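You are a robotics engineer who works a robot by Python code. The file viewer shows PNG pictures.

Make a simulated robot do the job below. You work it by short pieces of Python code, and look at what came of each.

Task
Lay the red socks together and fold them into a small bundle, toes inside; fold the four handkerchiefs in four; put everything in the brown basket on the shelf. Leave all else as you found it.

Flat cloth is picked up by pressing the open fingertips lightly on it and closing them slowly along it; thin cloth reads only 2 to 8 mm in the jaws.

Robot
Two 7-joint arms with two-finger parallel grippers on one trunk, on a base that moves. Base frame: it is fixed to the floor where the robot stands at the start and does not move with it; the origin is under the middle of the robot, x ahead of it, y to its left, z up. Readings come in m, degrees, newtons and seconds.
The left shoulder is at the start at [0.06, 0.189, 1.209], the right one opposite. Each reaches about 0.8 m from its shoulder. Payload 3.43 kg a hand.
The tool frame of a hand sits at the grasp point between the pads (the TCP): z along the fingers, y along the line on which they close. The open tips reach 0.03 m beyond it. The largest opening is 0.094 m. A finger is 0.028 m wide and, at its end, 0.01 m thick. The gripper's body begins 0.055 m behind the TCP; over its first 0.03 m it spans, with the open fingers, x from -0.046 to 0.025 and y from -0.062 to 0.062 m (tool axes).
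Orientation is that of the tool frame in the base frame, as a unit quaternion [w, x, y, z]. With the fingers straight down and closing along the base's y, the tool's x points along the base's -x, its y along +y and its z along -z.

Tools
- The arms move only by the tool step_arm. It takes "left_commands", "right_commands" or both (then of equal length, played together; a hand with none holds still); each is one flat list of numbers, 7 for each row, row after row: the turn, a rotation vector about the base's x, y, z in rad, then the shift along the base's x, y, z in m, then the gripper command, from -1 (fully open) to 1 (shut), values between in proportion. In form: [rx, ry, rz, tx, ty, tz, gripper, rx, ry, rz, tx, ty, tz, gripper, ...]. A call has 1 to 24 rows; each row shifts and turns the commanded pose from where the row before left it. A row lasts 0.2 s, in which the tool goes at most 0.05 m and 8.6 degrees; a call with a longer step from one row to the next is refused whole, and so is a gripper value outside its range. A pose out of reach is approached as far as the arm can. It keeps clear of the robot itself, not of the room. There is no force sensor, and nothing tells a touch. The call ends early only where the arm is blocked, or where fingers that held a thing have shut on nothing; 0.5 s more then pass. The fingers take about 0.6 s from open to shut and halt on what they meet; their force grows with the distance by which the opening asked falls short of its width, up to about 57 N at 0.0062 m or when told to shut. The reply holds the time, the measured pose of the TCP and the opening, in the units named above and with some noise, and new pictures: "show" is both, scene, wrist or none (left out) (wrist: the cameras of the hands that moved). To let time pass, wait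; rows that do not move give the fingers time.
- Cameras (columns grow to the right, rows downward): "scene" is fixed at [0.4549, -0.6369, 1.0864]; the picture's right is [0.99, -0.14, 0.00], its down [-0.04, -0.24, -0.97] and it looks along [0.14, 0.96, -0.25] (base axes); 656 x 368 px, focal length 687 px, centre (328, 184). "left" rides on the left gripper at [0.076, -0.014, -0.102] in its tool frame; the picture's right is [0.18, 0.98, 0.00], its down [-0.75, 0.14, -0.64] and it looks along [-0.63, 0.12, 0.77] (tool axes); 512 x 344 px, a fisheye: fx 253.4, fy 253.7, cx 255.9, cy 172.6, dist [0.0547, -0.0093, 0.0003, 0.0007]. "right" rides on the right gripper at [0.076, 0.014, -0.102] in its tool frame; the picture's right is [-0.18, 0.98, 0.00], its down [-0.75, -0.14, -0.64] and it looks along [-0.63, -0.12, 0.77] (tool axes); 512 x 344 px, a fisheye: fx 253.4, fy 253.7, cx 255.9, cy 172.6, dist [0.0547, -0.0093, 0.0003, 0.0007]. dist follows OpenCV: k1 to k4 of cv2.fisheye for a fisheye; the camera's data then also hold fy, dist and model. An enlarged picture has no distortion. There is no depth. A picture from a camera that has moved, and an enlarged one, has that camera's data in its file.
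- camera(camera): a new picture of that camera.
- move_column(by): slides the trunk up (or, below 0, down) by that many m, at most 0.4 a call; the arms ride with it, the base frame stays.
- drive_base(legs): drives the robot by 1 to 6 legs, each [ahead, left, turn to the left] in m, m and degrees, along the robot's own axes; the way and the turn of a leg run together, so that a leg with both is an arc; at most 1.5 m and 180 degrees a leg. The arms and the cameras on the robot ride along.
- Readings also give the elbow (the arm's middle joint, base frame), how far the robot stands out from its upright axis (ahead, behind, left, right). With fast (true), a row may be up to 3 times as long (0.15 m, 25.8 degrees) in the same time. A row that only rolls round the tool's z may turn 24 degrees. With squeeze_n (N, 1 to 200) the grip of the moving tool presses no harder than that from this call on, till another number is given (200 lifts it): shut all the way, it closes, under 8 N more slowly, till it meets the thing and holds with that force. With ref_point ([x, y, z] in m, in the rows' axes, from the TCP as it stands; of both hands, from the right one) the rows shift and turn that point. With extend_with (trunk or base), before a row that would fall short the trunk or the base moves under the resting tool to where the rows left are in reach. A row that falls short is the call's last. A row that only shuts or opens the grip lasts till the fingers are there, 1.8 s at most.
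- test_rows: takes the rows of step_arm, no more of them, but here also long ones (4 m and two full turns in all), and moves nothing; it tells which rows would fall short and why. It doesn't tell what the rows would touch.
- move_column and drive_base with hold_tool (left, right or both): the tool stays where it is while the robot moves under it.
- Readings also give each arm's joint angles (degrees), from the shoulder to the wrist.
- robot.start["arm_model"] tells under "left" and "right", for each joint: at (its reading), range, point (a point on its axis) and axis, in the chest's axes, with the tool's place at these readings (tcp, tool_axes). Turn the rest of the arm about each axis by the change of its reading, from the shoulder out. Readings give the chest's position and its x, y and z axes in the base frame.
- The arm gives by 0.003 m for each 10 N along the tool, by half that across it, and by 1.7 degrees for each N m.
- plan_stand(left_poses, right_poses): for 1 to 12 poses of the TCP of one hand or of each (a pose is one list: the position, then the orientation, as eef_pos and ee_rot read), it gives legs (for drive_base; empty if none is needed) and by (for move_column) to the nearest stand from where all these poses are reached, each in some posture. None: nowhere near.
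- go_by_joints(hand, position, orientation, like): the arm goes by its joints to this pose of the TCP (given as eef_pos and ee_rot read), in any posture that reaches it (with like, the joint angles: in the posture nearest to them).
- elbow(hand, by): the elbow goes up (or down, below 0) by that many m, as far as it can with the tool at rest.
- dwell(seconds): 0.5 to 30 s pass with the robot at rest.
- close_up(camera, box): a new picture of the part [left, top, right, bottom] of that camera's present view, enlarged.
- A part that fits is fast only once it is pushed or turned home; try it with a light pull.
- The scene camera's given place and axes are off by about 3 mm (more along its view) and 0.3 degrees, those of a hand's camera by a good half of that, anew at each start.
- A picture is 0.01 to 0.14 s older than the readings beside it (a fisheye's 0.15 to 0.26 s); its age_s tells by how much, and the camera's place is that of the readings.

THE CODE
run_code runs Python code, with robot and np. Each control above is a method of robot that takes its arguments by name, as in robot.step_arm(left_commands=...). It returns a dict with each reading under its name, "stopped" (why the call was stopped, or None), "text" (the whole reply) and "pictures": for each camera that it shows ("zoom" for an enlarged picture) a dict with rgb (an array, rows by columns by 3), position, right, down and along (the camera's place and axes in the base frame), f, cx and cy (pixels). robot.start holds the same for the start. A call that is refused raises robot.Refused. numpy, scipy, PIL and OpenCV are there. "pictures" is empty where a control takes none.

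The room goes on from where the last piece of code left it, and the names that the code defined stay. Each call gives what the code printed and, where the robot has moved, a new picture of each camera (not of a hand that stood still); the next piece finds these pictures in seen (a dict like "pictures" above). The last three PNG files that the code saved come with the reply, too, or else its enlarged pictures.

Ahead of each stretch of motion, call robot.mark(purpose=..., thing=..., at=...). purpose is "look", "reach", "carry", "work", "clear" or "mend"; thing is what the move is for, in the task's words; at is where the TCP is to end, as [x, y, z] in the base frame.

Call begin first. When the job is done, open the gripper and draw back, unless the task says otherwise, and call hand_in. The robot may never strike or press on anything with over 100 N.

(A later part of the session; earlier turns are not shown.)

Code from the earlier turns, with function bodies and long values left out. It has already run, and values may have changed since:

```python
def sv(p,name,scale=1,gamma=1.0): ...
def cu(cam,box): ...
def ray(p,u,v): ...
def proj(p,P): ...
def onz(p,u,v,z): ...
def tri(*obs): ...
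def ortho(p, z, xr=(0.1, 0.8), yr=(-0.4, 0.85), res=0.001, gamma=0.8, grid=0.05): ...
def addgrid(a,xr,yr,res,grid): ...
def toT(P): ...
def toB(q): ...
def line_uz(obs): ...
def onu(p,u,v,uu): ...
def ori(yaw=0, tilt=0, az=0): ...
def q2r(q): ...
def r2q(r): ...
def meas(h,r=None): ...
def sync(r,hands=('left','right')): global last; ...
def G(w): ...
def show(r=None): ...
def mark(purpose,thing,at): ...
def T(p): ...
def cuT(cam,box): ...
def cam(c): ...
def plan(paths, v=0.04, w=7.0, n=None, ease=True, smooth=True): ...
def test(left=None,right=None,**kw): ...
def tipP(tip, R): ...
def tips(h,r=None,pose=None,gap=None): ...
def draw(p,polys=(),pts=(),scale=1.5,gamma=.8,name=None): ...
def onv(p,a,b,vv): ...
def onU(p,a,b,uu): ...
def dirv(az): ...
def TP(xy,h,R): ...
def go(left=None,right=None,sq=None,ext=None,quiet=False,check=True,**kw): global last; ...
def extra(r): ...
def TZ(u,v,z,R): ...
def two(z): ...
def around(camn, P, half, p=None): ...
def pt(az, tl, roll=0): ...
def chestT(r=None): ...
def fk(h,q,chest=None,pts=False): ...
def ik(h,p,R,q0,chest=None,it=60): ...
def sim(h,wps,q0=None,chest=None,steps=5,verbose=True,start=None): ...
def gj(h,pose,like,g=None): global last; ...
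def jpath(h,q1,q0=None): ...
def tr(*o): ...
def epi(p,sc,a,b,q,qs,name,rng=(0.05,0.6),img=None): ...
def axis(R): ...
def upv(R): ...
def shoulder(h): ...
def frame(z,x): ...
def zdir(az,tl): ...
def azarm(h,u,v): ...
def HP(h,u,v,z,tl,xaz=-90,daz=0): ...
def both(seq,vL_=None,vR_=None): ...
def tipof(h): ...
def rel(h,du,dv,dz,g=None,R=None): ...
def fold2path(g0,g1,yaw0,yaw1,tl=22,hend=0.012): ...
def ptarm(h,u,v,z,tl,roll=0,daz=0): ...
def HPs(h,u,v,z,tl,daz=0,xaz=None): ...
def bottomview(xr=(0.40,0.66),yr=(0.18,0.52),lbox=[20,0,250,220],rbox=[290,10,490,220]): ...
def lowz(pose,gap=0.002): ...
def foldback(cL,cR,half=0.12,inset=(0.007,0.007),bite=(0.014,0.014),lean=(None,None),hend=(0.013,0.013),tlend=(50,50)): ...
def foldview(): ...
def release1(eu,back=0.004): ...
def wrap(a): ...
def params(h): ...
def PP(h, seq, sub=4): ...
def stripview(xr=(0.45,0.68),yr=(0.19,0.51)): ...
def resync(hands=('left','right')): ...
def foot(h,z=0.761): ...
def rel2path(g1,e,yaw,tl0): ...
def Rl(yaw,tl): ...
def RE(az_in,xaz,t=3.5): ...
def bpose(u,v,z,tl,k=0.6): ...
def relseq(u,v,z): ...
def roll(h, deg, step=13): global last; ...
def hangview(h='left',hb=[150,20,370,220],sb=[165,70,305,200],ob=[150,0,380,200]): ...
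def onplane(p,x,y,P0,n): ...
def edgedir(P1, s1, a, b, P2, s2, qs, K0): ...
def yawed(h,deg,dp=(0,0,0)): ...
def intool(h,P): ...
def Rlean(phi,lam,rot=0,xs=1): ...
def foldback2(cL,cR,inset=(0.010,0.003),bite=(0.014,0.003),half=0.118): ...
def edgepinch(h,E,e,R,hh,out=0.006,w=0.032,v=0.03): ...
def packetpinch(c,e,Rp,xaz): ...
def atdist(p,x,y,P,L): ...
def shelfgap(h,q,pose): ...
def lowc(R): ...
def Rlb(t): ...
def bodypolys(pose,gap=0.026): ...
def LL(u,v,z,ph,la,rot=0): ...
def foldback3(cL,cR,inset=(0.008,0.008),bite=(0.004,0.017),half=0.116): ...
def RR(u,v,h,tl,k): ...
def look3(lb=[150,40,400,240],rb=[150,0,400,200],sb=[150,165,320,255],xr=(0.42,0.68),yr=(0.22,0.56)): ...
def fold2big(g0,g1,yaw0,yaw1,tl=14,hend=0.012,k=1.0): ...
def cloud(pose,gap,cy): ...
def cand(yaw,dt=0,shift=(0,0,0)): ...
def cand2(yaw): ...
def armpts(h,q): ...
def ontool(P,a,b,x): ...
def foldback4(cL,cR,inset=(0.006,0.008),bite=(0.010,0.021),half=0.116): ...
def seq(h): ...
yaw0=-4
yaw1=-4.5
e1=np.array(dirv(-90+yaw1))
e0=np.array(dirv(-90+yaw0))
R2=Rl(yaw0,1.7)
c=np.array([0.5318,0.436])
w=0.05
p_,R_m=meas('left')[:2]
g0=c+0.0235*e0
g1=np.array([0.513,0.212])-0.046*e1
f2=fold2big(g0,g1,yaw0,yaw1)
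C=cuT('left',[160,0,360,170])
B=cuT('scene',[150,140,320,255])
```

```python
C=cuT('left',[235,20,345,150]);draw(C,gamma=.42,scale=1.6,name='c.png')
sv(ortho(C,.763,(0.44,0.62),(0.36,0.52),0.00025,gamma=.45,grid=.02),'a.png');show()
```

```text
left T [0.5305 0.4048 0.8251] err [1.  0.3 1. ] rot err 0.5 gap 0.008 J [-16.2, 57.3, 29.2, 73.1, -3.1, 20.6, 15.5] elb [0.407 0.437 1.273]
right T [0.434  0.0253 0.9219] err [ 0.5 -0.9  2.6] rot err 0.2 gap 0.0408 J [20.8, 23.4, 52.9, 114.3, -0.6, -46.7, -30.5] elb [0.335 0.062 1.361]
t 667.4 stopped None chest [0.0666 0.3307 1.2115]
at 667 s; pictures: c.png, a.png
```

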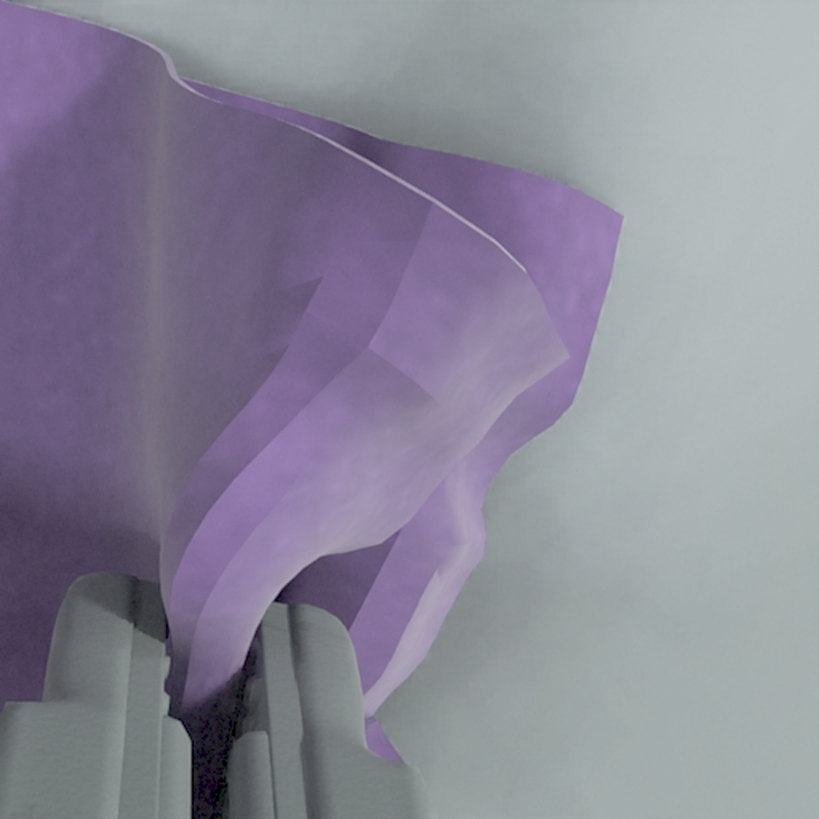

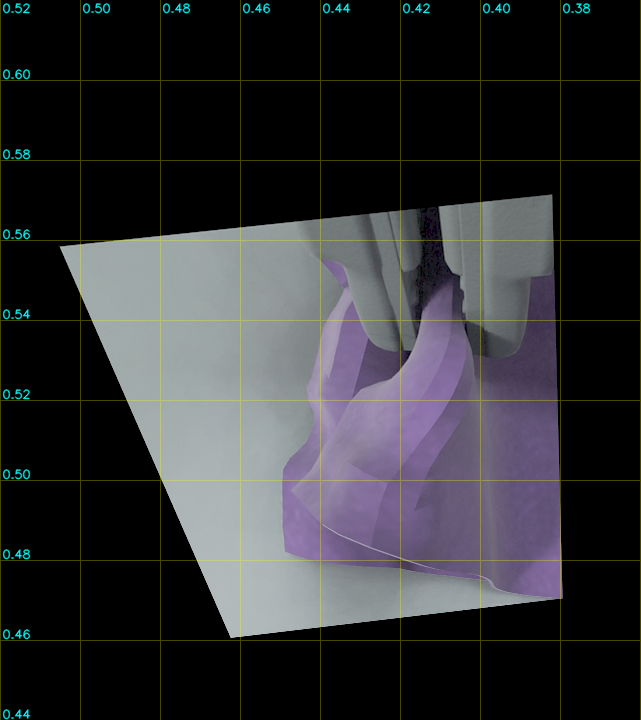

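```python
mark('mend','purple handkerchief',(0.531,0.432,0.81))
go(left=[(TP(g0+0.003*e0,0.022,R2),R2,1),(TP(g0+0.002*e0,0.013,R2),R2,1),(TP(g0-0.008*e0,0.019,R2),R2,G(.028)),(TP(g0-0.019*e0,0.028,R2),R2,G(.046))],n=[2,1.5,2.5,2.5])
C=cuT('left',[190,10,350,190]);B=cuT('scene',[165,165,265,235]);draw(B,name='b.png',gamma=.5,scale=1.6)
draw(C,gamma=.42,scale=1.6,name='c.png')
sv(ortho(C,.763,(0.44,0.62),(0.34,0.52),0.00025,gamma=.45,grid=.02),'a.png')
```

```text
left T [0.5327 0.433  0.8178] err [1.2 0.6 0.8] rot err 0.6 gap 0.0455 J [-11.3, 57.5, 30.2, 73.4, 3.8, 18.7, 4.1] elb [0.413 0.461 1.269]
right T [0.434  0.0255 0.9219] err [ 0.5 -0.7  2.6] rot err 0.1 gap 0.0408 J [20.8, 23.4, 53.0, 114.3, -0.6, -46.7, -30.5] elb [0.335 0.062 1.361]
t 669.7 stopped None chest [0.0666 0.331  1.2115]
at 670 s; pictures: scene, left, b.png, c.png, a.png
```

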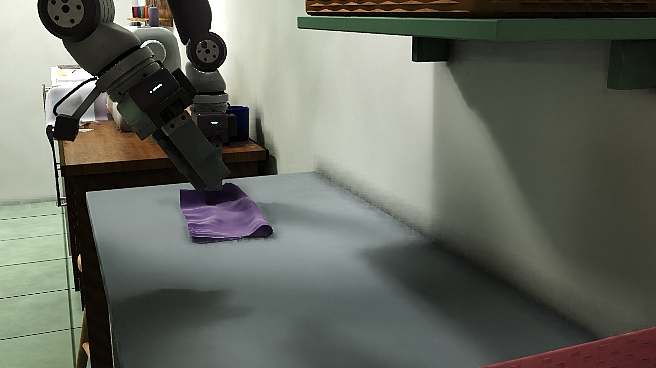

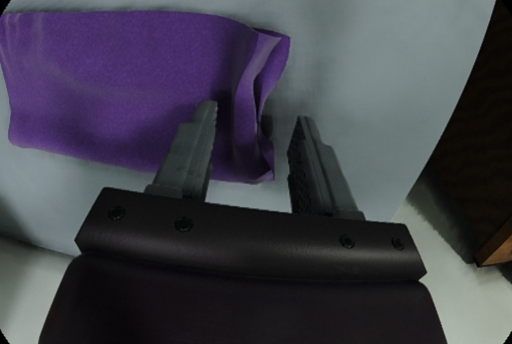

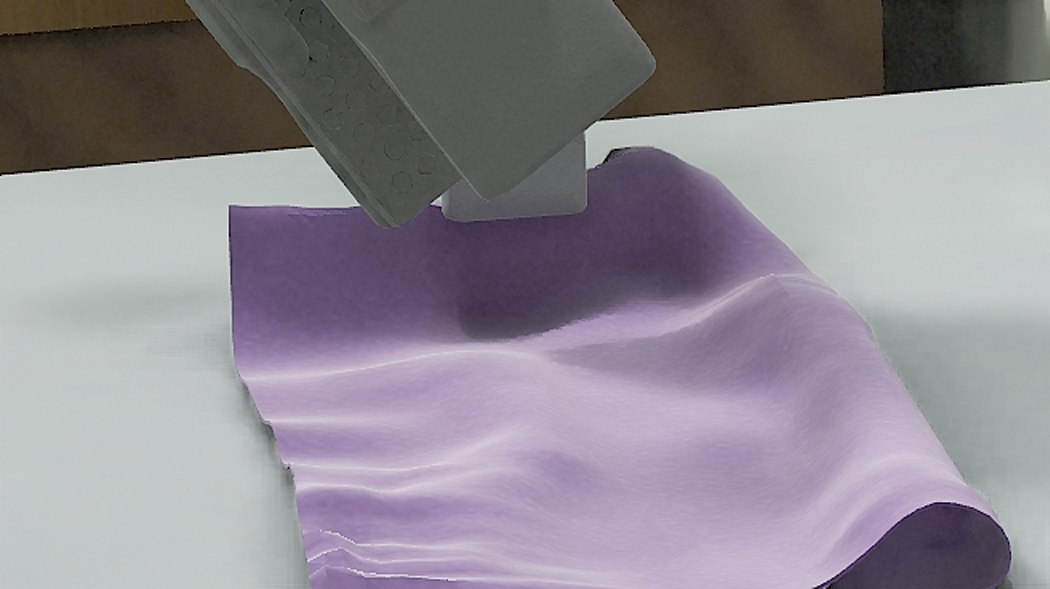

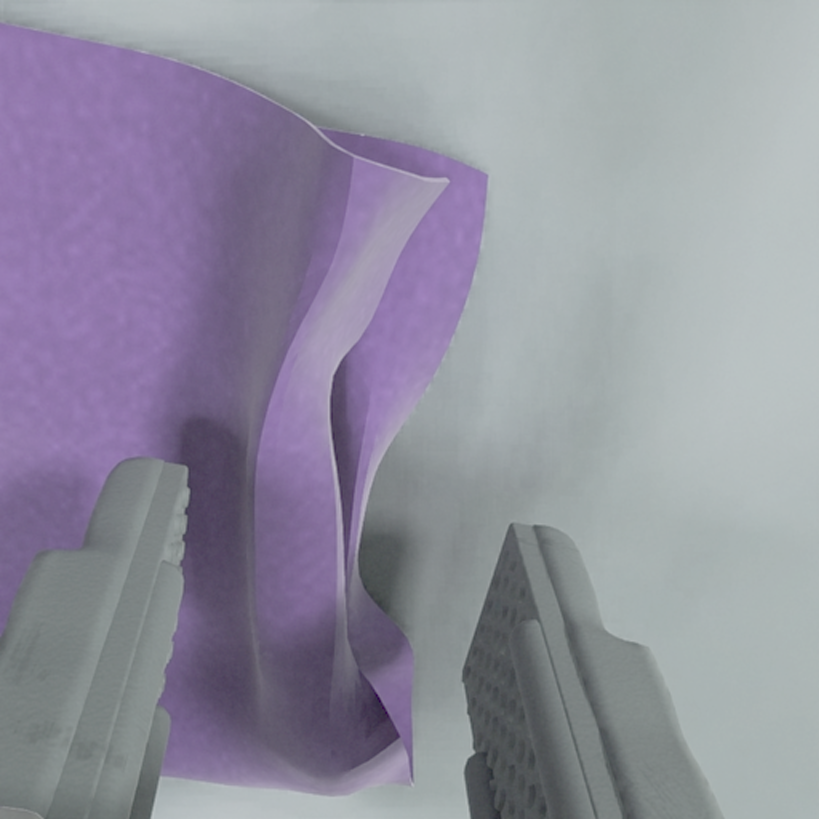

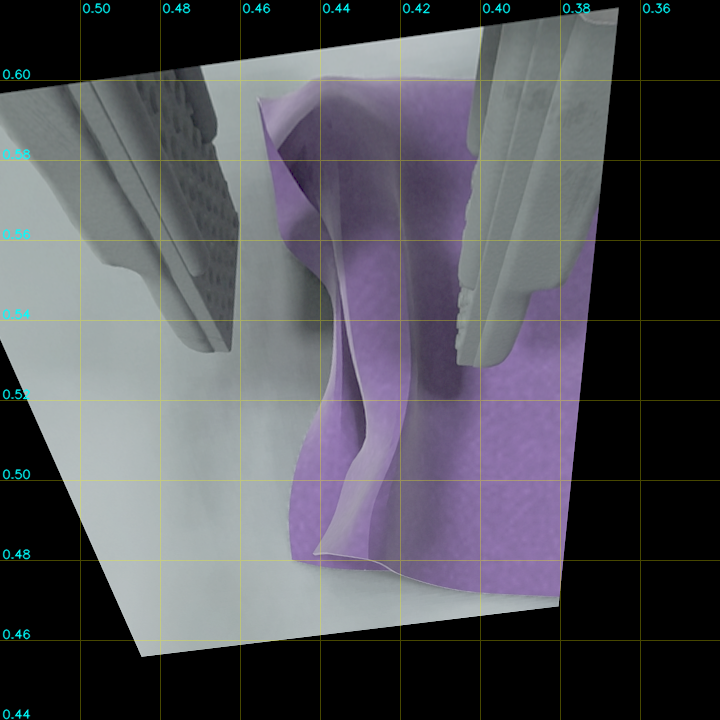

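```python
def scoop(vo,ho,w,tl=40,uo=0.533):
    R=Rl(yaw0,tl);t=np.radians(tl)
    P=np.array([uo,0.436])+(0.436-vo)*e0
    cc=P+(w/2)*np.cos(t)*e0
    return (TP(cc,ho+(w/2)*np.sin(t),R),R,G(w) if w>0.003 else 1)
W1=[scoop(0.456,0.021,0.044,20),scoop(0.452,0.012,0.04,40)]
print(lowz(W1[-1],0.04));sim('left',W1+[scoop(0.422,0.0085,0.002)])
mark('reach','purple handkerchief',(0.533,0.44,0.79))
go(left=W1,v=0.02,w=6)
C=cuT('left',[150,10,350,190]);B=cuT('scene',[165,165,265,235]);draw(B,name='b.png',gamma=.5,scale=1.6)
draw(C,gamma=.42,scale=1.6,name='c.png')
```

```text
(0.0501, 0.0056, 0.094)
left [0.534 0.446 0.816] q [ -0.  56.  39.  64.  45.  29. -44.] err 0.0001 wrist [0.539 0.516 1.008] elb [0.412 0.517 1.25 ]
left [0.534 0.456 0.807] q [  9.  66.  39.  53.  56.  49. -61.] err 0.0000 wrist [0.544 0.587 0.964] elb [0.411 0.566 1.201]
left [0.533 0.441 0.791] q [  7.  69.  39.  51.  58.  48. -61.] err 0.0000 wrist [0.542 0.572 0.948] elb [0.412 0.555 1.187]
left T [0.5357 0.4571 0.8083] err [1.3 1.2 1.5] rot err 0.4 gap 0.0395 J [9.4, 64.9, 40.4, 52.4, 56.0, 48.9, -61.1] elb [0.409 0.566 1.204]
right T [0.4339 0.0259 0.9223] err [ 0.4 -0.3  3. ] rot err 0.2 gap 0.0408 J [20.8, 23.4, 53.0, 114.4, -0.5, -46.7, -30.5] elb [0.335 0.062 1.361]
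t 671.8 stopped None chest [0.0666 0.3314 1.2113]
at 672 s; pictures: scene, left, b.png, c.png
```

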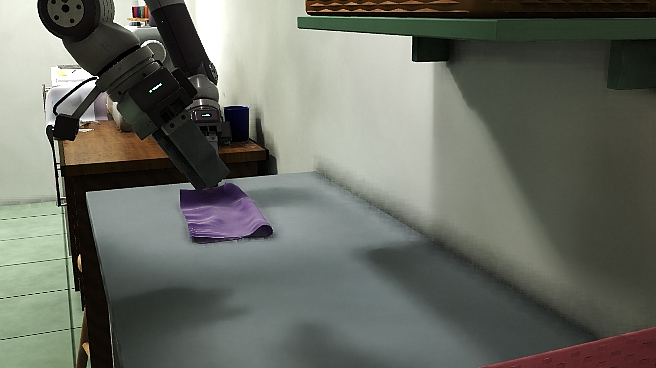

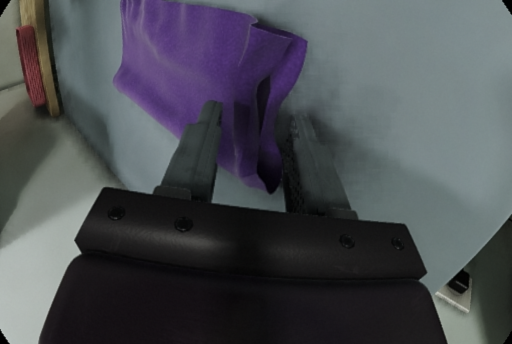

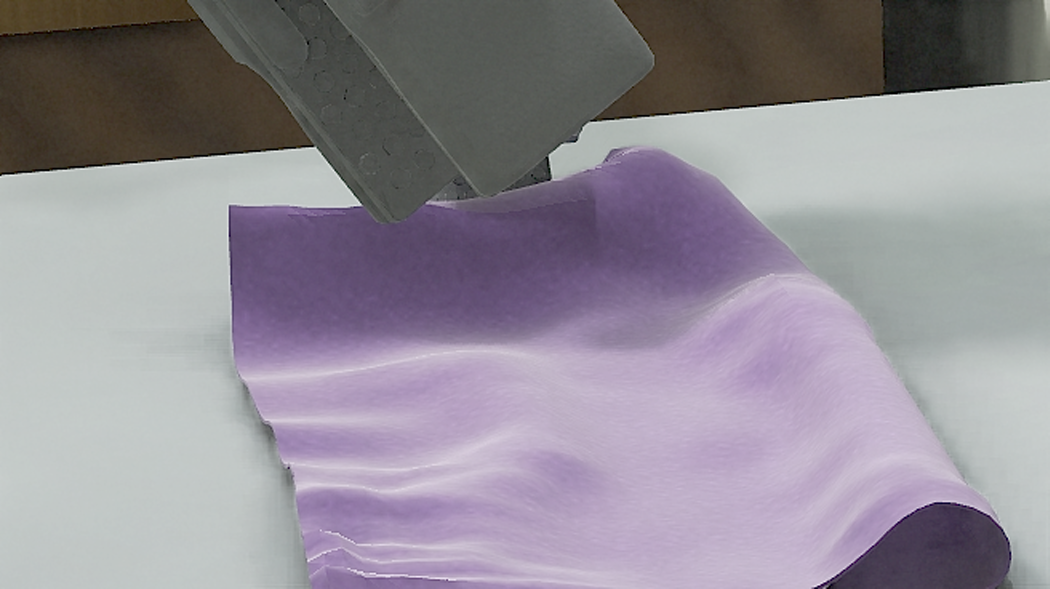

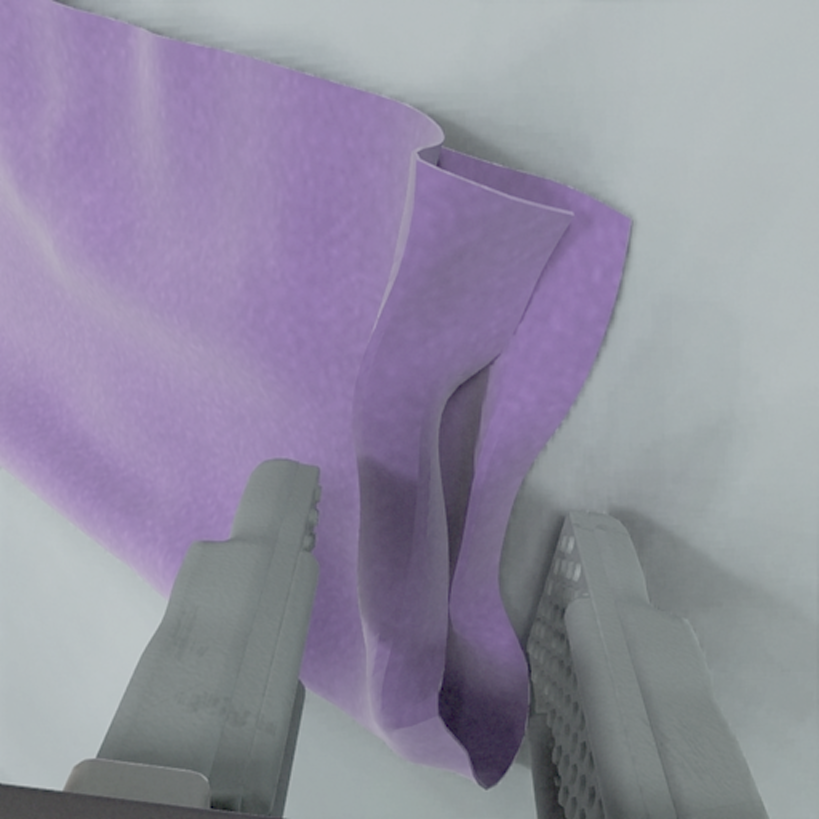

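```python
def onv(p,a,b,v0,sc=1.6,vc=0.447,zc=0.92):
    o,d=ray(p,a/sc,b/sc)
    # plane through earlier camera line (v=vc,z=zc) and (v0,0.763)
    n=np.array([0,zc-0.763,-(vc-v0)]);t=(np.dot(n,[0,v0,0.763])-np.dot(n,o))/np.dot(n,d);return (o+t*d).round(4)
print('cam',C['position'])
for nm,a,b,v0 in[('low edge',500,560,0.437),('low ridge',463,540,0.4345),('low edge2',520,480,0.439),('low ridge2',478,450,0.436),('top edge',447,560,0.433),('top k1',415,560,0.431),('top ridge',360,540,0.418),('top edge near',441,420,0.428),('top corner',572,212,0.4415),('low corner',630,220,0.447)]:
    print(nm,onv(C,a,b,v0))
```

```text
cam [0.4635 0.5171 0.8971]
low edge [0.5422 0.437  0.763 ]
low ridge [0.5349 0.4354 0.7749]
low edge2 [0.5242 0.4391 0.7651]
low ridge2 [0.5167 0.437  0.7772]
top edge [0.5387 0.4343 0.7773]
top k1 [0.5364 0.4333 0.7859]
top ridge [0.5359 0.4228 0.7891]
top edge near [0.5134 0.43   0.7793]
top corner [0.4804 0.4417 0.7701]
low corner [0.4806 0.447  0.7616]
at 672 s; pictures: none, as the robot has not moved
```

```python
Rm=Rl(yaw0,-2.5);P0=np.array([0.531,0.399])
mark('mend','purple handkerchief',(0.533,0.428,0.795))
Ra=Rl(yaw0,28);Rb=Rl(yaw0,8)
go(left=[(TP((0.534,0.437),0.043,Ra),Ra,G(.03)),(TP((0.532,0.408),0.04,Rb),Rb,G(.012)),(TP(P0,0.018,Rm),Rm,G(.004)),(TP(P0,0.0035,Rm),Rm,G(.004))],n=[2,3.5,2.5,2.5])
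C=cuT('left',[190,10,350,190]);draw(C,gamma=.42,scale=1.6,name='c.png')
B=cuT('scene',[165,165,265,235]);draw(B,name='b.png',gamma=.5,scale=1.6)
```

```text
left T [0.5317 0.3977 0.7937] err [0.8 0.  1.2] rot err 0.3 gap 0.0032 J [-17.9, 64.4, 26.6, 69.4, -7.9, 20.1, 21.5] elb [0.411 0.427 1.243]
right T [0.434  0.0254 0.922 ] err [ 0.5 -0.8  2.7] rot err 0.1 gap 0.0408 J [20.8, 23.4, 53.0, 114.4, -0.5, -46.7, -30.5] elb [0.335 0.062 1.361]
t 674.2 stopped None chest [0.0668 0.3307 1.2113]
at 674 s; pictures: scene, left, c.png, b.png
```

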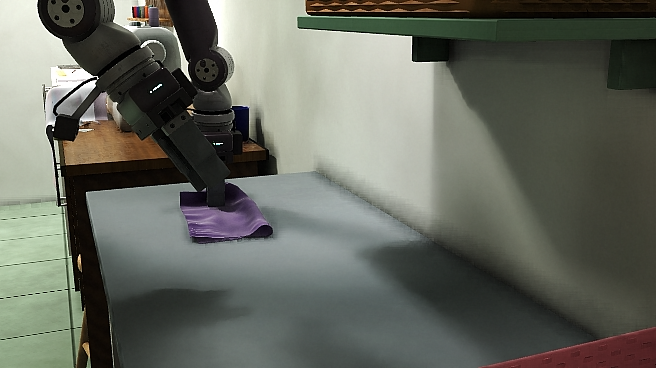

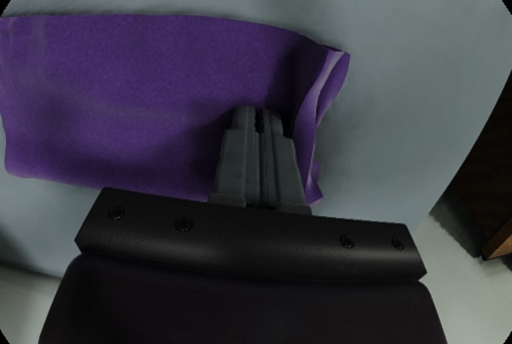

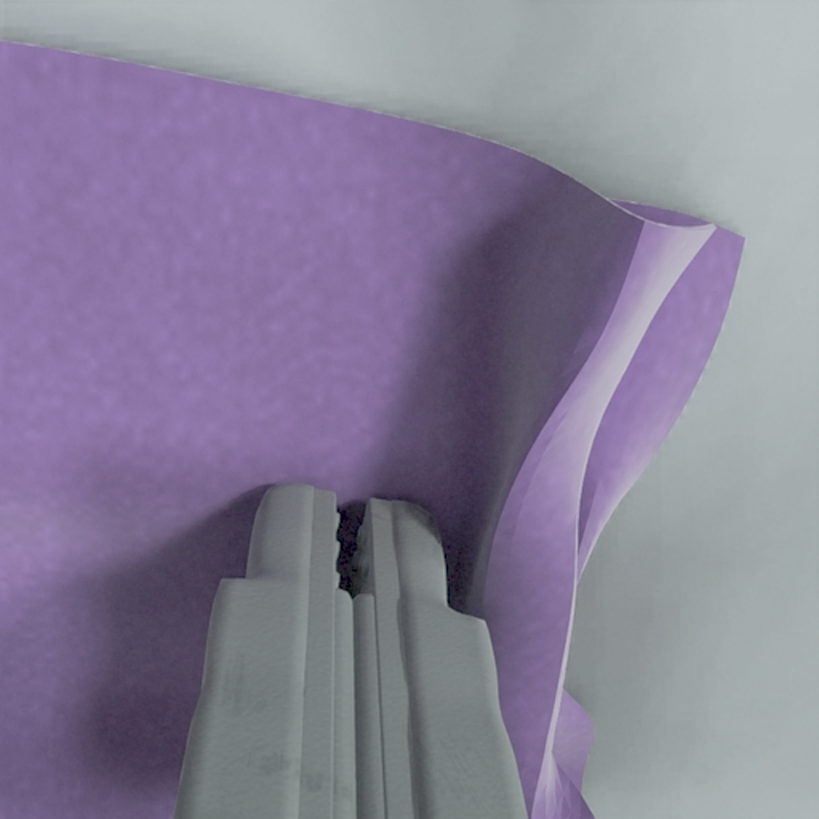

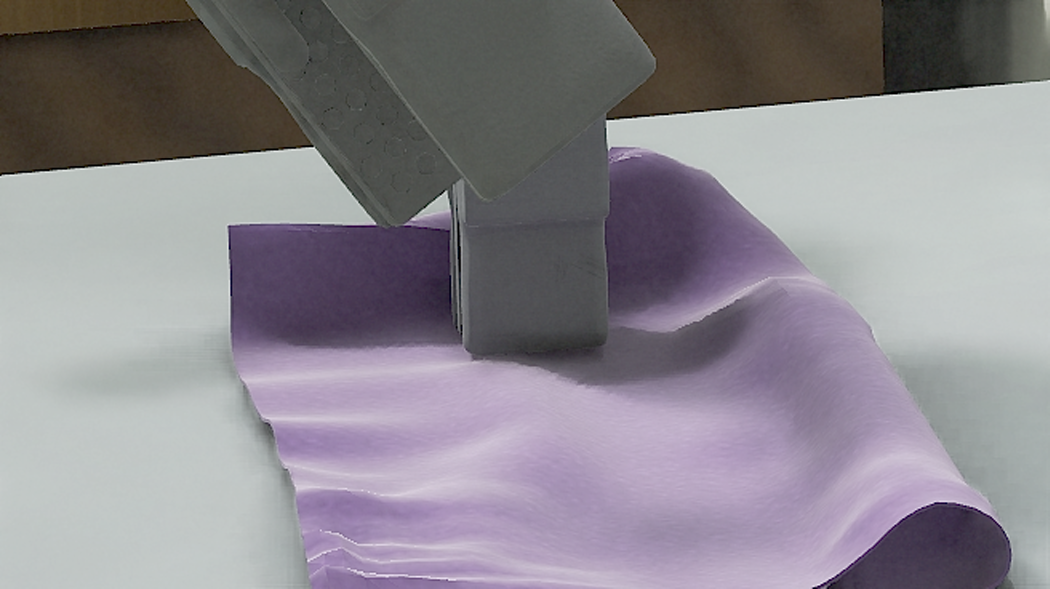

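```python
go(left=[(TP(P0-0.003*e0,0.0012,Rm),Rm,G(.010)),(TP(P0-0.030*e0,0.0028,Rm),Rm,G(.064))],n=[2,9],ease=False,smooth=False)
C=cuT('left',[170,10,370,190]);draw(C,gamma=.42,scale=1.6,name='c.png')
B=cuT('scene',[165,165,265,235]);draw(B,name='b.png',gamma=.5,scale=1.6)
sv(ortho(C,.763,(0.44,0.62),(0.34,0.52),0.00025,gamma=.45,grid=.02),'a.png')
```

```text
left T [0.5341 0.428  0.7942] err [1.1 0.4 2.4] rot err 0.4 gap 0.0638 J [-13.6, 63.4, 27.3, 71.1, -7.2, 18.3, 16.7] elb [0.417 0.449 1.246]
right T [0.4341 0.0256 0.9219] err [ 0.6 -0.6  2.6] rot err 0.3 gap 0.0408 J [20.8, 23.4, 52.9, 114.3, -0.5, -46.6, -30.5] elb [0.335 0.062 1.361]
t 676.8 stopped None chest [0.0664 0.3307 1.2113]
at 677 s; pictures: scene, left, c.png, b.png, a.png
```

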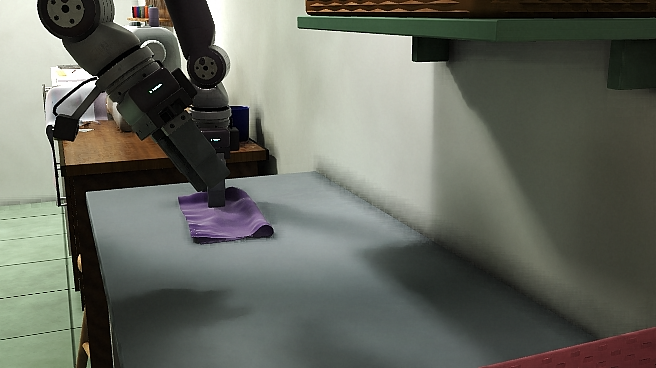

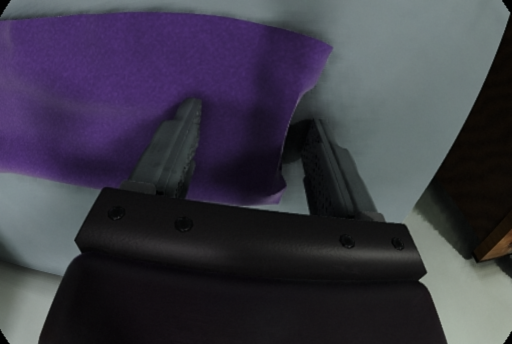

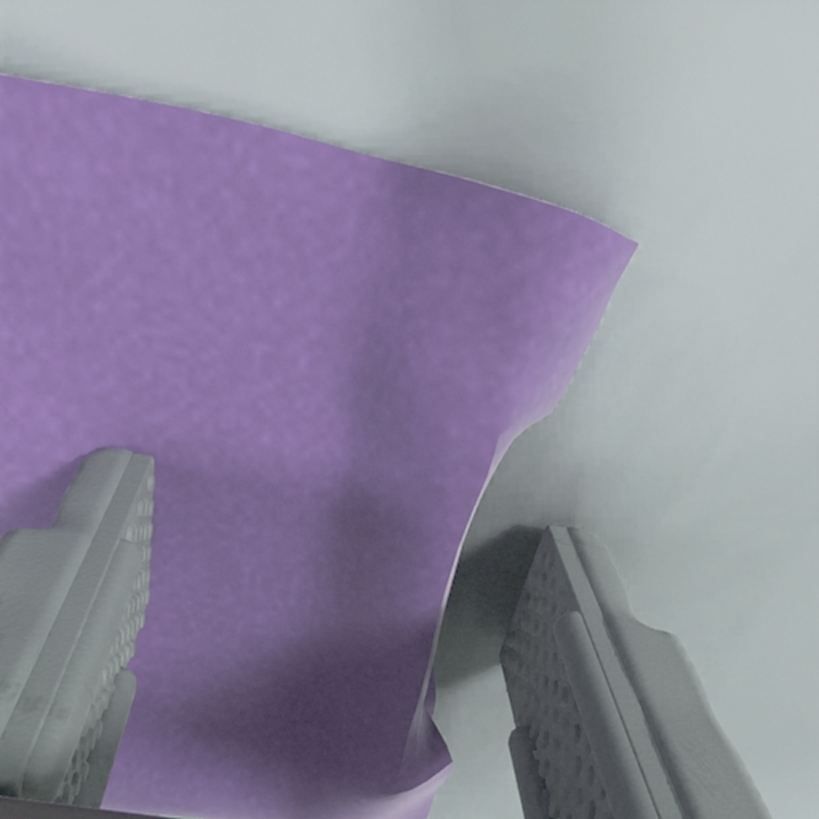

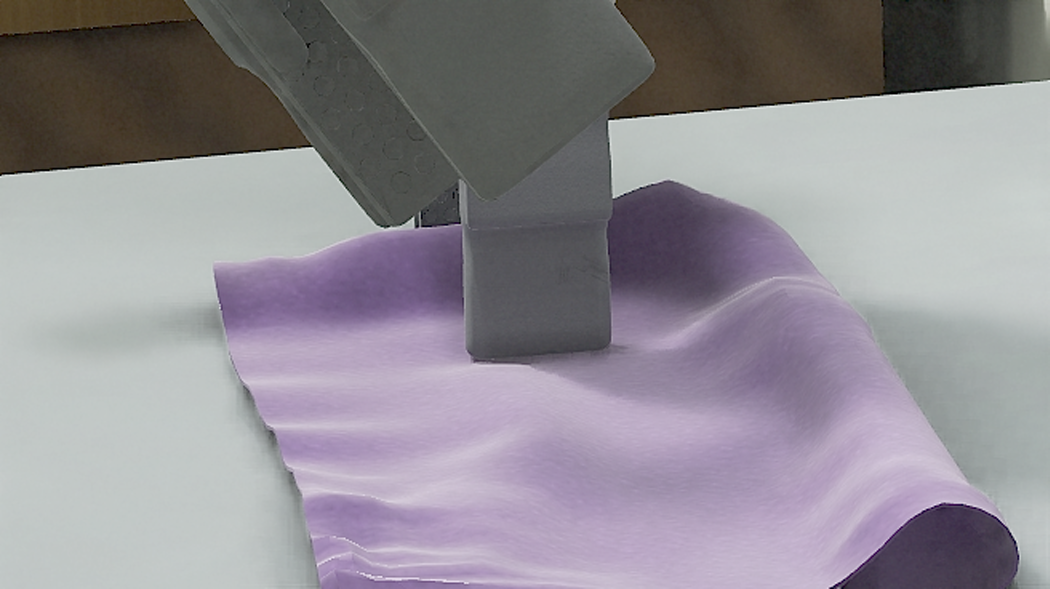

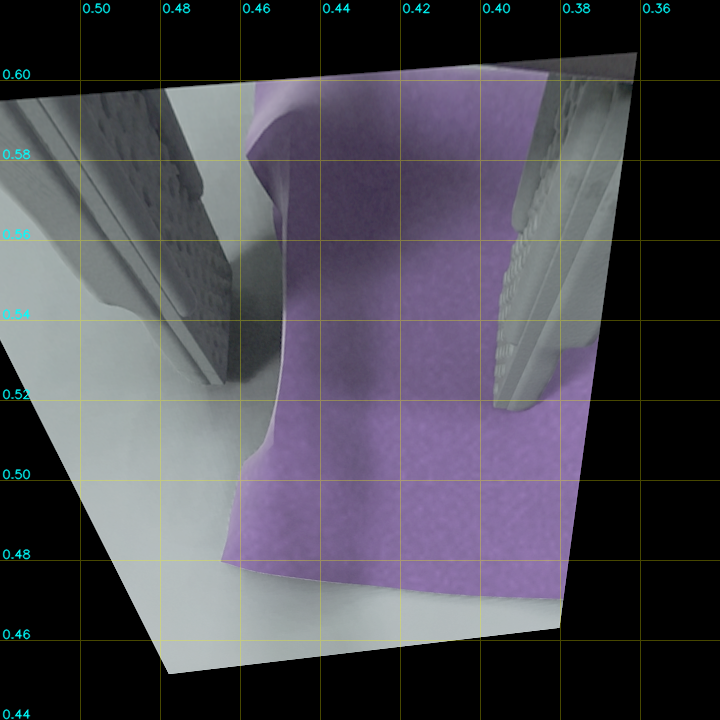

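```python
print(params('left'),params('right'))
L_=PP('left',[(0.53,0.432,0.795,1,177,0,G(.062)),(0.49,0.50,0.87,8,180,0,G(.055)),(0.45,0.56,0.91,14,180,0,G(.05))])
R_=PP('right',[(0.46,0.06,0.885,30,-176,0,G(.04)),(0.495,0.16,0.855,14,-180,0,G(.036)),(0.513,0.222,0.825,0.5,176,0,G(.034))])
mark('reach','purple handkerchief',(0.513,0.222,0.855))
go(left=L_,right=R_,v=0.03)
A=cuT('right',[130,0,400,200]);draw(A,gamma=.42,scale=1.6,name='c.png')
B=cuT('scene',[175,190,285,255]);draw(B,name='b.png',gamma=.5,scale=1.6)
C=cuT('left',[0,0,260,200])
sv(np.hstack([ortho(C,.763,(0.43,0.62),(0.17,0.49),0.0004,gamma=.45,grid=.02),ortho(A,.763,(0.43,0.62),(0.17,0.35),0.0004,gamma=.45,grid=.02)]),'a.png')
```

```text
[np.float64(0.5330926942123237), np.float64(0.42892692150779477), np.float64(0.7618), np.float64(2.4999999999998073), np.float64(176.00000000000003), np.float64(98.456560986554), -0.36170212765957444] [np.float64(0.45), np.float64(0.020000000000000004), np.float64(0.8950000000000001), np.float64(35.999999999999986), np.float64(-175.0), np.float64(-0.19719677744726027), 0.10638297872340419]
left T [0.4441 0.5607 0.9399] err [1.3 1.7 0.8] rot err 0.2 gap 0.0508 J [7.3, 16.0, 47.7, 109.1, 0.5, -7.0, -8.0] elb [0.325 0.545 1.404]
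right T [0.5135 0.2218 0.8574] err [ 0.8 -0.2  2.4] rot err 0.2 gap 0.0348 J [-11.6, 49.8, 28.3, 85.3, 0.1, 16.0, 15.5] elb [0.403 0.199 1.313]
t 680.0 stopped None chest [0.0666 0.3322 1.2113]
at 680 s; pictures: scene, right, left, c.png, b.png, a.png
```

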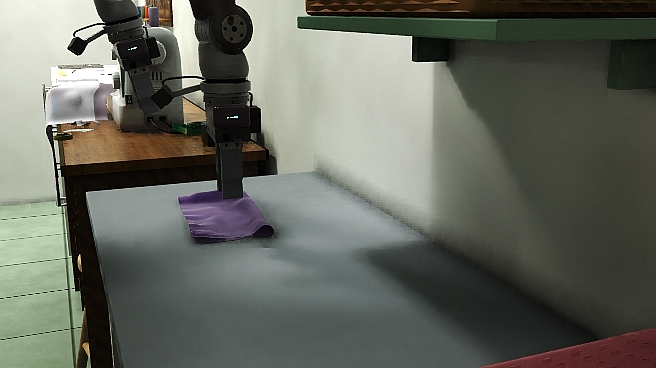

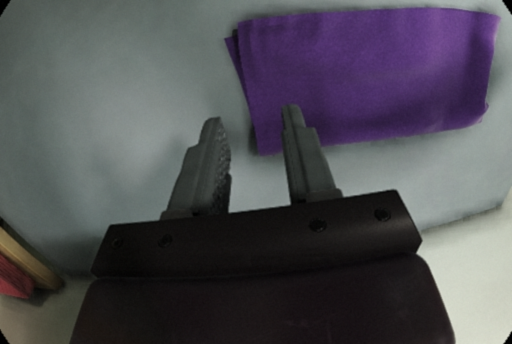

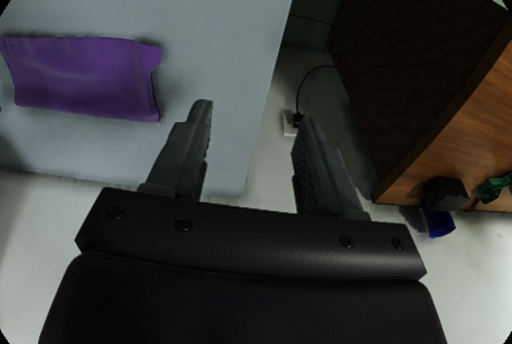

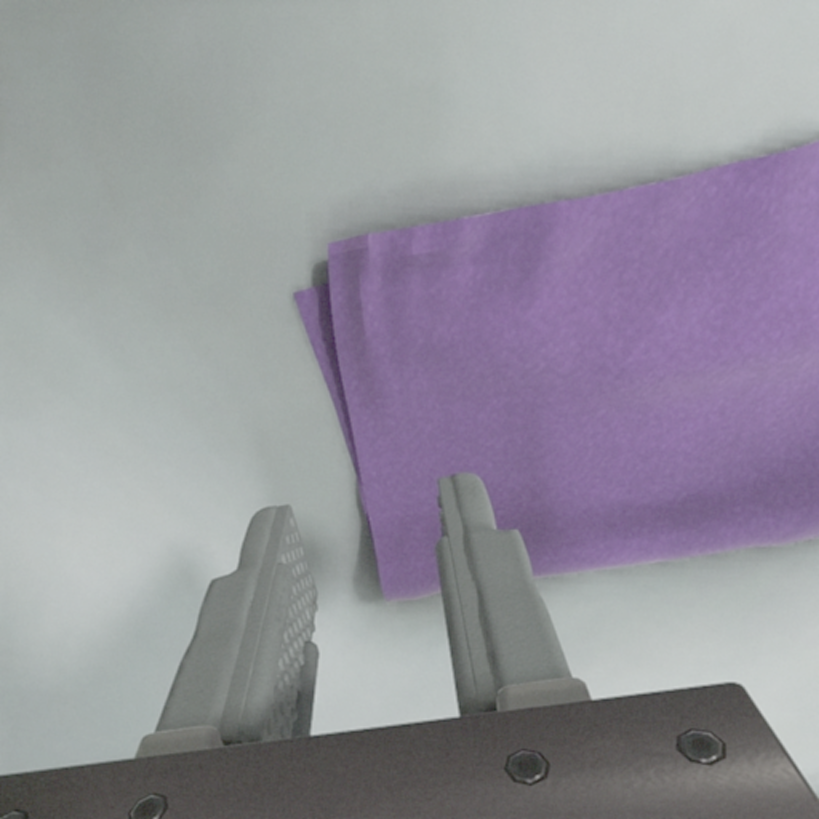

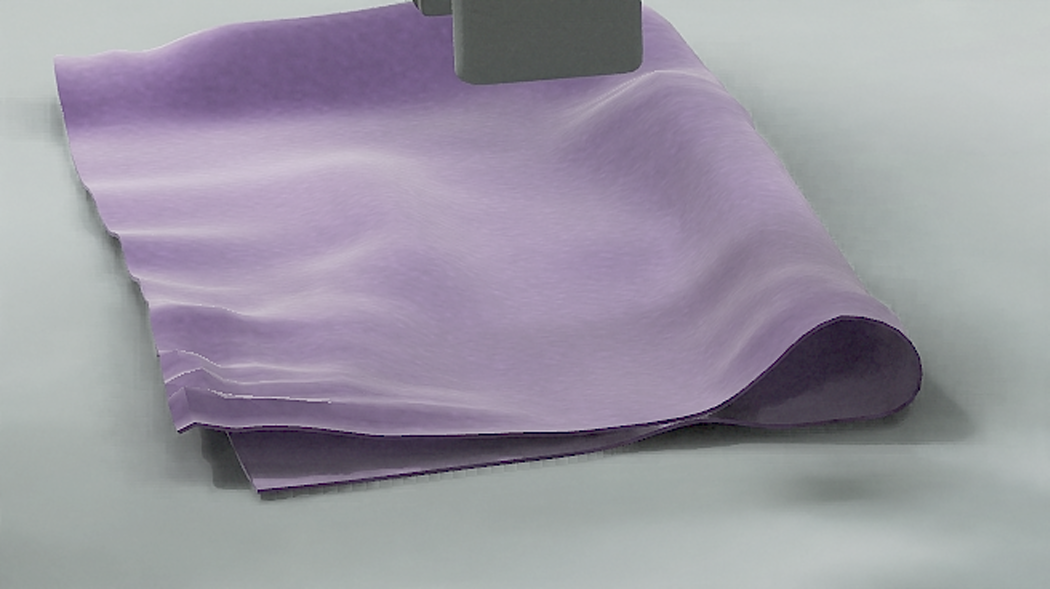

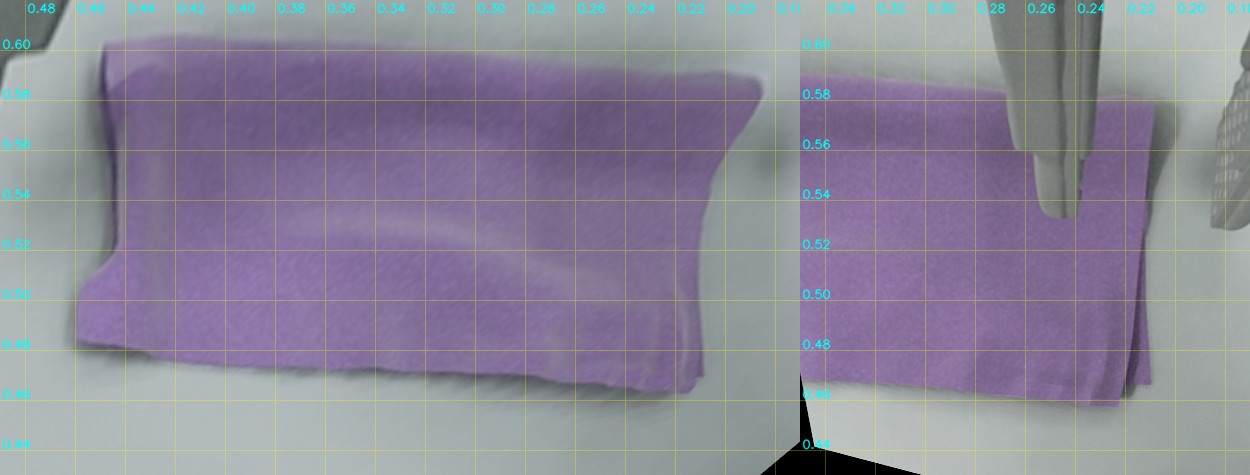

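```python
yaw0=-2;yaw1=-4.5;e0=np.array(dirv(90+yaw0));e1=np.array(dirv(90+yaw1))
E=np.array([0.521,0.212]);w=0.033;out=0.007;c=E+(w/2-out)*e0;R2=Rl(yaw0,-2.0)
mark('reach','purple handkerchief',(0.522,0.236,0.79))
go(right=[(TP(c,0.02,R2),R2,G(w)),(TP(c,-0.0038,R2),R2,G(w))],v=[0.03,0.011],quiet=True)
go(right=[(TP(c+0.008*e0,-0.0038,R2),R2,G(w-0.016))],n=[4],ease=False,smooth=False)
A=cuT('right',[180,30,330,170]);draw(A,gamma=.42,scale=1.6,name='c.png')
B=cuT('scene',[180,205,280,255]);draw(B,name='b.png',gamma=.5,scale=1.6)
```

```text
left T [0.444  0.5604 0.9397] err [1.2 1.3 0.6] rot err 0.2 gap 0.0508 J [7.3, 16.1, 47.7, 109.1, 0.6, -7.0, -8.0] elb [0.325 0.545 1.404]
right T [0.5231 0.2273 0.7905] err [ 1.6 -1.1  5.3] rot err 0.2 gap 0.0158 J [-11.2, 62.9, 27.7, 74.1, 7.7, 14.7, 5.6] elb [0.418 0.199 1.248]
t 682.4 stopped None chest [0.066  0.3318 1.2115]
at 682 s; pictures: scene, right, c.png, b.png
```

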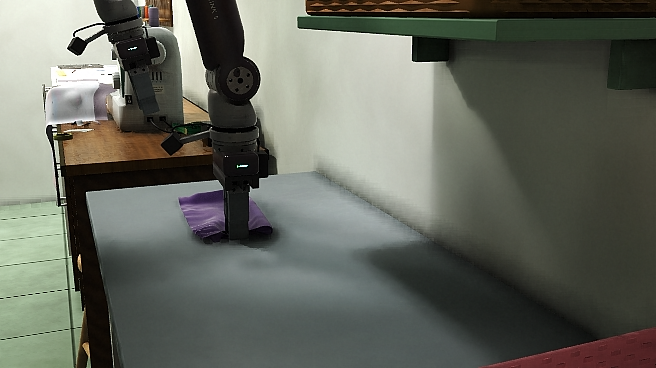

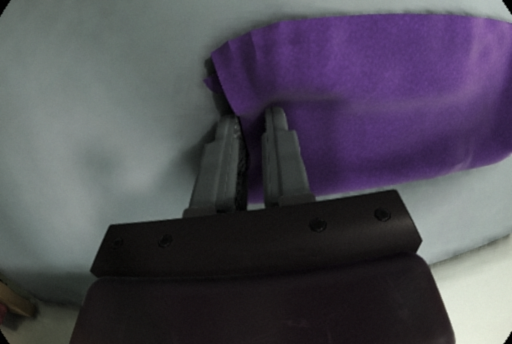

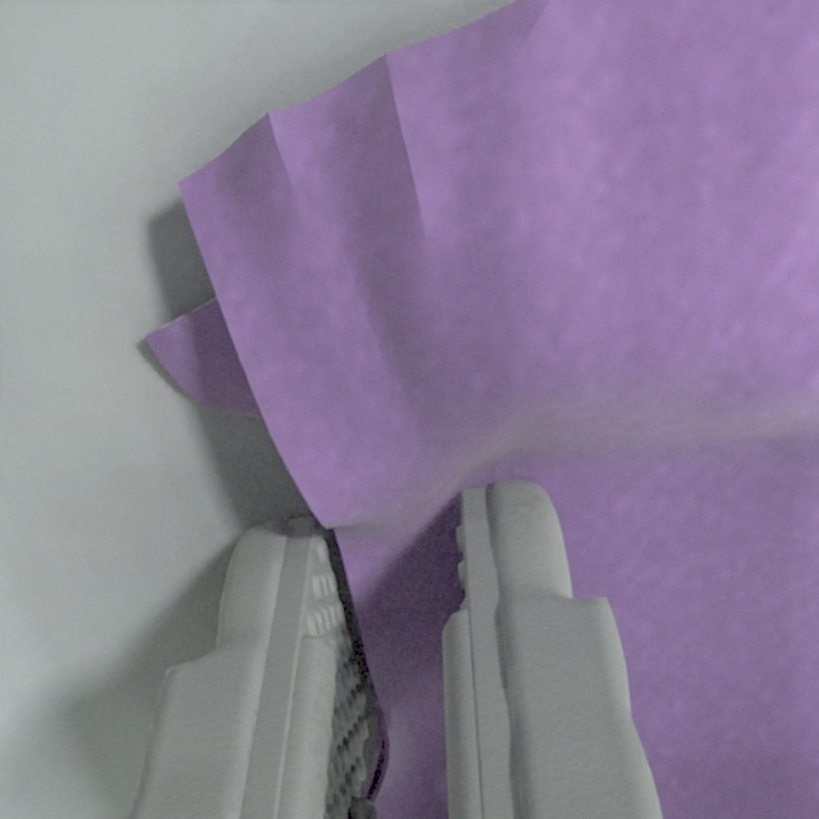

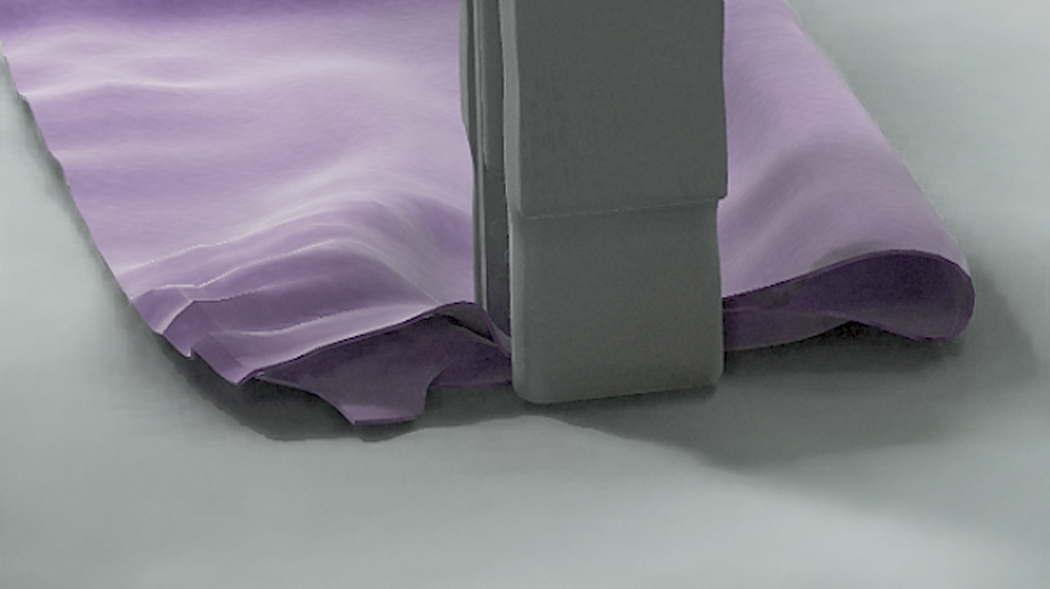

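```python
g0=c+(w/2-0.001)*e0
go(right=[(TP(g0-0.0006*e0,-0.003,R2),R2,1),(TP(g0-0.0003*e0,-0.0025,R2),R2,1),(TP(g0,0.001,R2),R2,1)],n=[3,2,1],ease=False,smooth=False)
A=cuT('right',[180,30,330,170]);draw(A,gamma=.42,scale=1.6,name='c.png')
B=cuT('scene',[180,205,280,255]);draw(B,name='b.png',gamma=.45,scale=1.6)
```

```text
left T [0.4442 0.5606 0.9401] err [1.4 1.5 1. ] rot err 0.2 gap 0.0508 J [7.3, 15.9, 47.7, 109.2, 0.5, -7.0, -8.0] elb [0.325 0.545 1.404]
right T [0.5225 0.2358 0.792 ] err [ 0.7 -0.1  2. ] rot err 0.3 gap 0.002 J [-12.4, 62.8, 27.3, 74.2, 6.9, 15.3, 7.6] elb [0.417 0.206 1.249]
t 684.0 stopped None chest [0.0668 0.3321 1.2114]
at 684 s; pictures: scene, right, c.png, b.png
```

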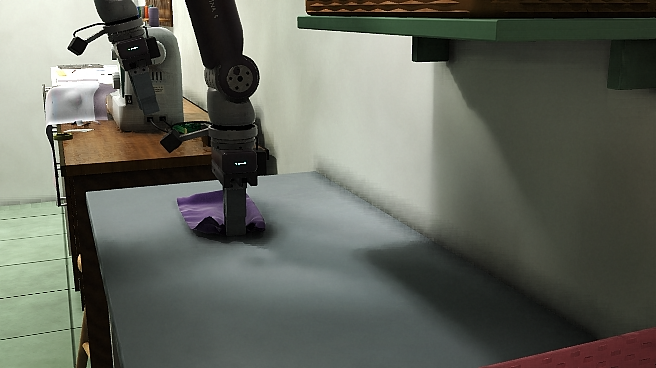

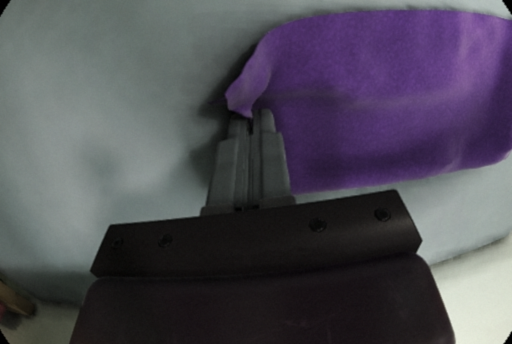

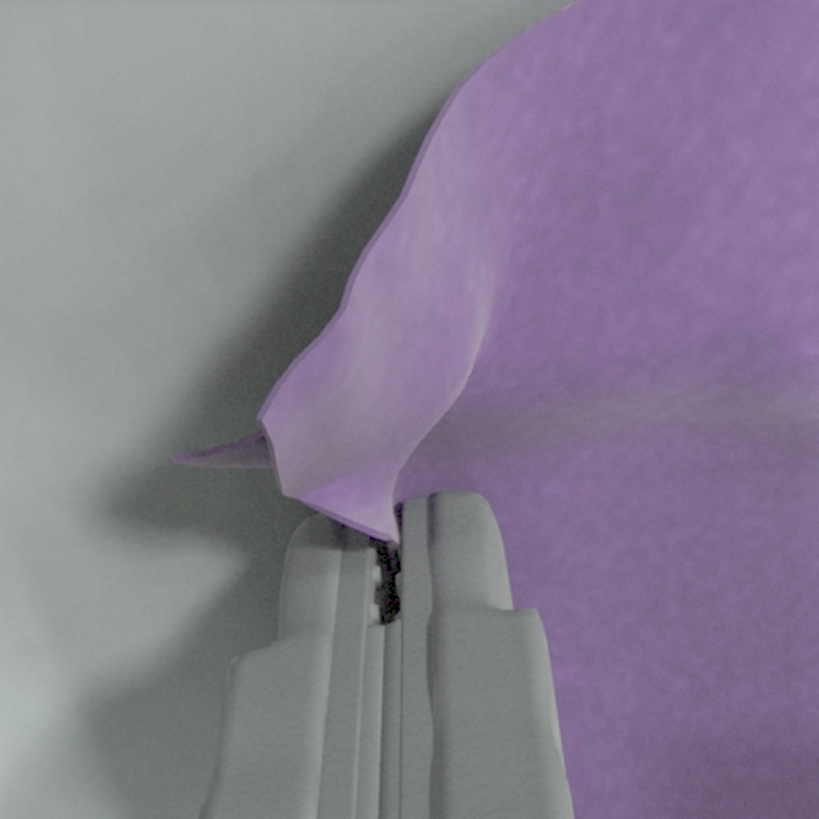

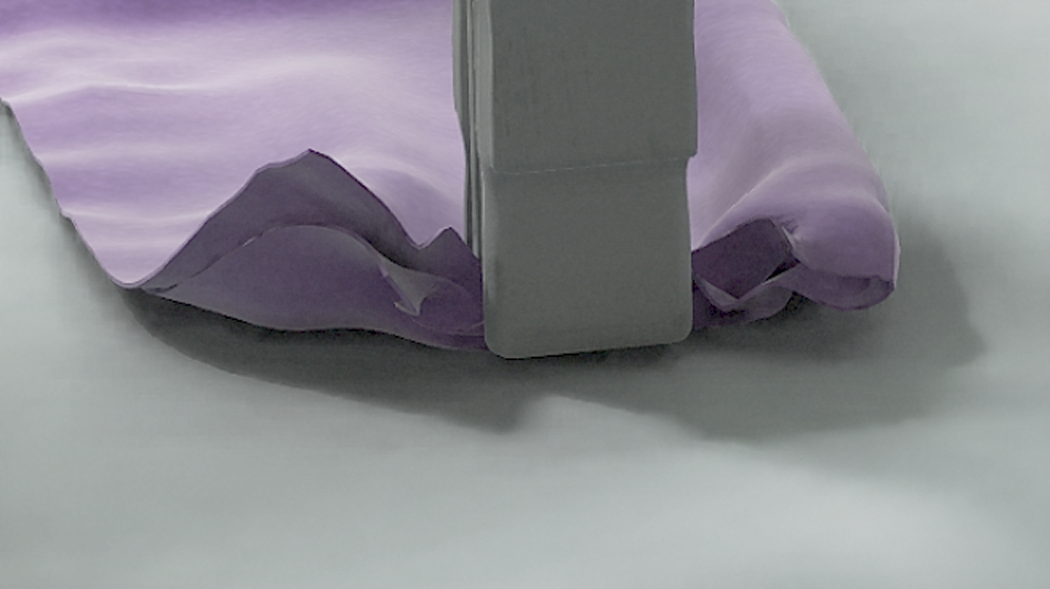

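```python
g1=np.array([0.540,0.452])-0.033*e1
f2=fold2big(g0,g1,yaw0,yaw1,tl=-12)
sim('right',f2)
mark('work','purple handkerchief',(g1[0],g1[1],0.80))
go(right=f2[:1],v=0.015)
A=cuT('right',[150,20,350,190]);draw(A,gamma=.42,scale=1.6,name='c.png')
B=cuT('scene',[165,175,295,255]);draw(B,name='b.png',gamma=.45,scale=1.6)
```

```text
right [0.523 0.246 0.83 ] q [-15.  57.  26.  78.  -2.  18.  19.] err 0.0001 wrist [0.523 0.249 1.035] elb [0.41  0.218 1.281]
right [0.525 0.279 0.866] q [-21.  53.  24.  79.  -8.  25.  30.] err 0.0002 wrist [0.526 0.292 1.071] elb [0.396 0.244 1.306]
right [0.53  0.332 0.886] q [-28.  56.  21.  73. -11.  35.  40.] err 0.0000 wrist [0.531 0.357 1.089] elb [0.384 0.28  1.305]
right [0.534 0.384 0.866] q [-34.  67.  15.  61. -12.  44.  47.] err 0.0000 wrist [0.537 0.421 1.067] elb [0.379 0.315 1.263]
right [0.537 0.416 0.829] q [-37.  80.  10.  48. -12.  51.  50.] err 0.0000 wrist [0.54  0.459 1.029] elb [0.375 0.333 1.207]
right [0.538 0.425 0.8  ] q [-38.  88.   6.  41. -11.  53.  50.] err 0.0002 wrist [0.541 0.468 1.001] elb [0.372 0.336 1.169]
left T [0.4441 0.5607 0.94  ] err [1.3 1.6 0.9] rot err 0.2 gap 0.0508 J [7.3, 16.0, 47.7, 109.2, 0.5, -7.0, -8.0] elb [0.325 0.545 1.404]
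right T [0.523  0.2459 0.8324] err [ 0.4 -0.6  2.8] rot err 0.1 gap 0.002 J [-14.9, 56.4, 26.5, 78.9, -1.6, 18.3, 18.3] elb [0.408 0.217 1.285]
t 685.1 stopped None chest [0.0666 0.3322 1.2114]
at 685 s; pictures: scene, right, c.png, b.png
```

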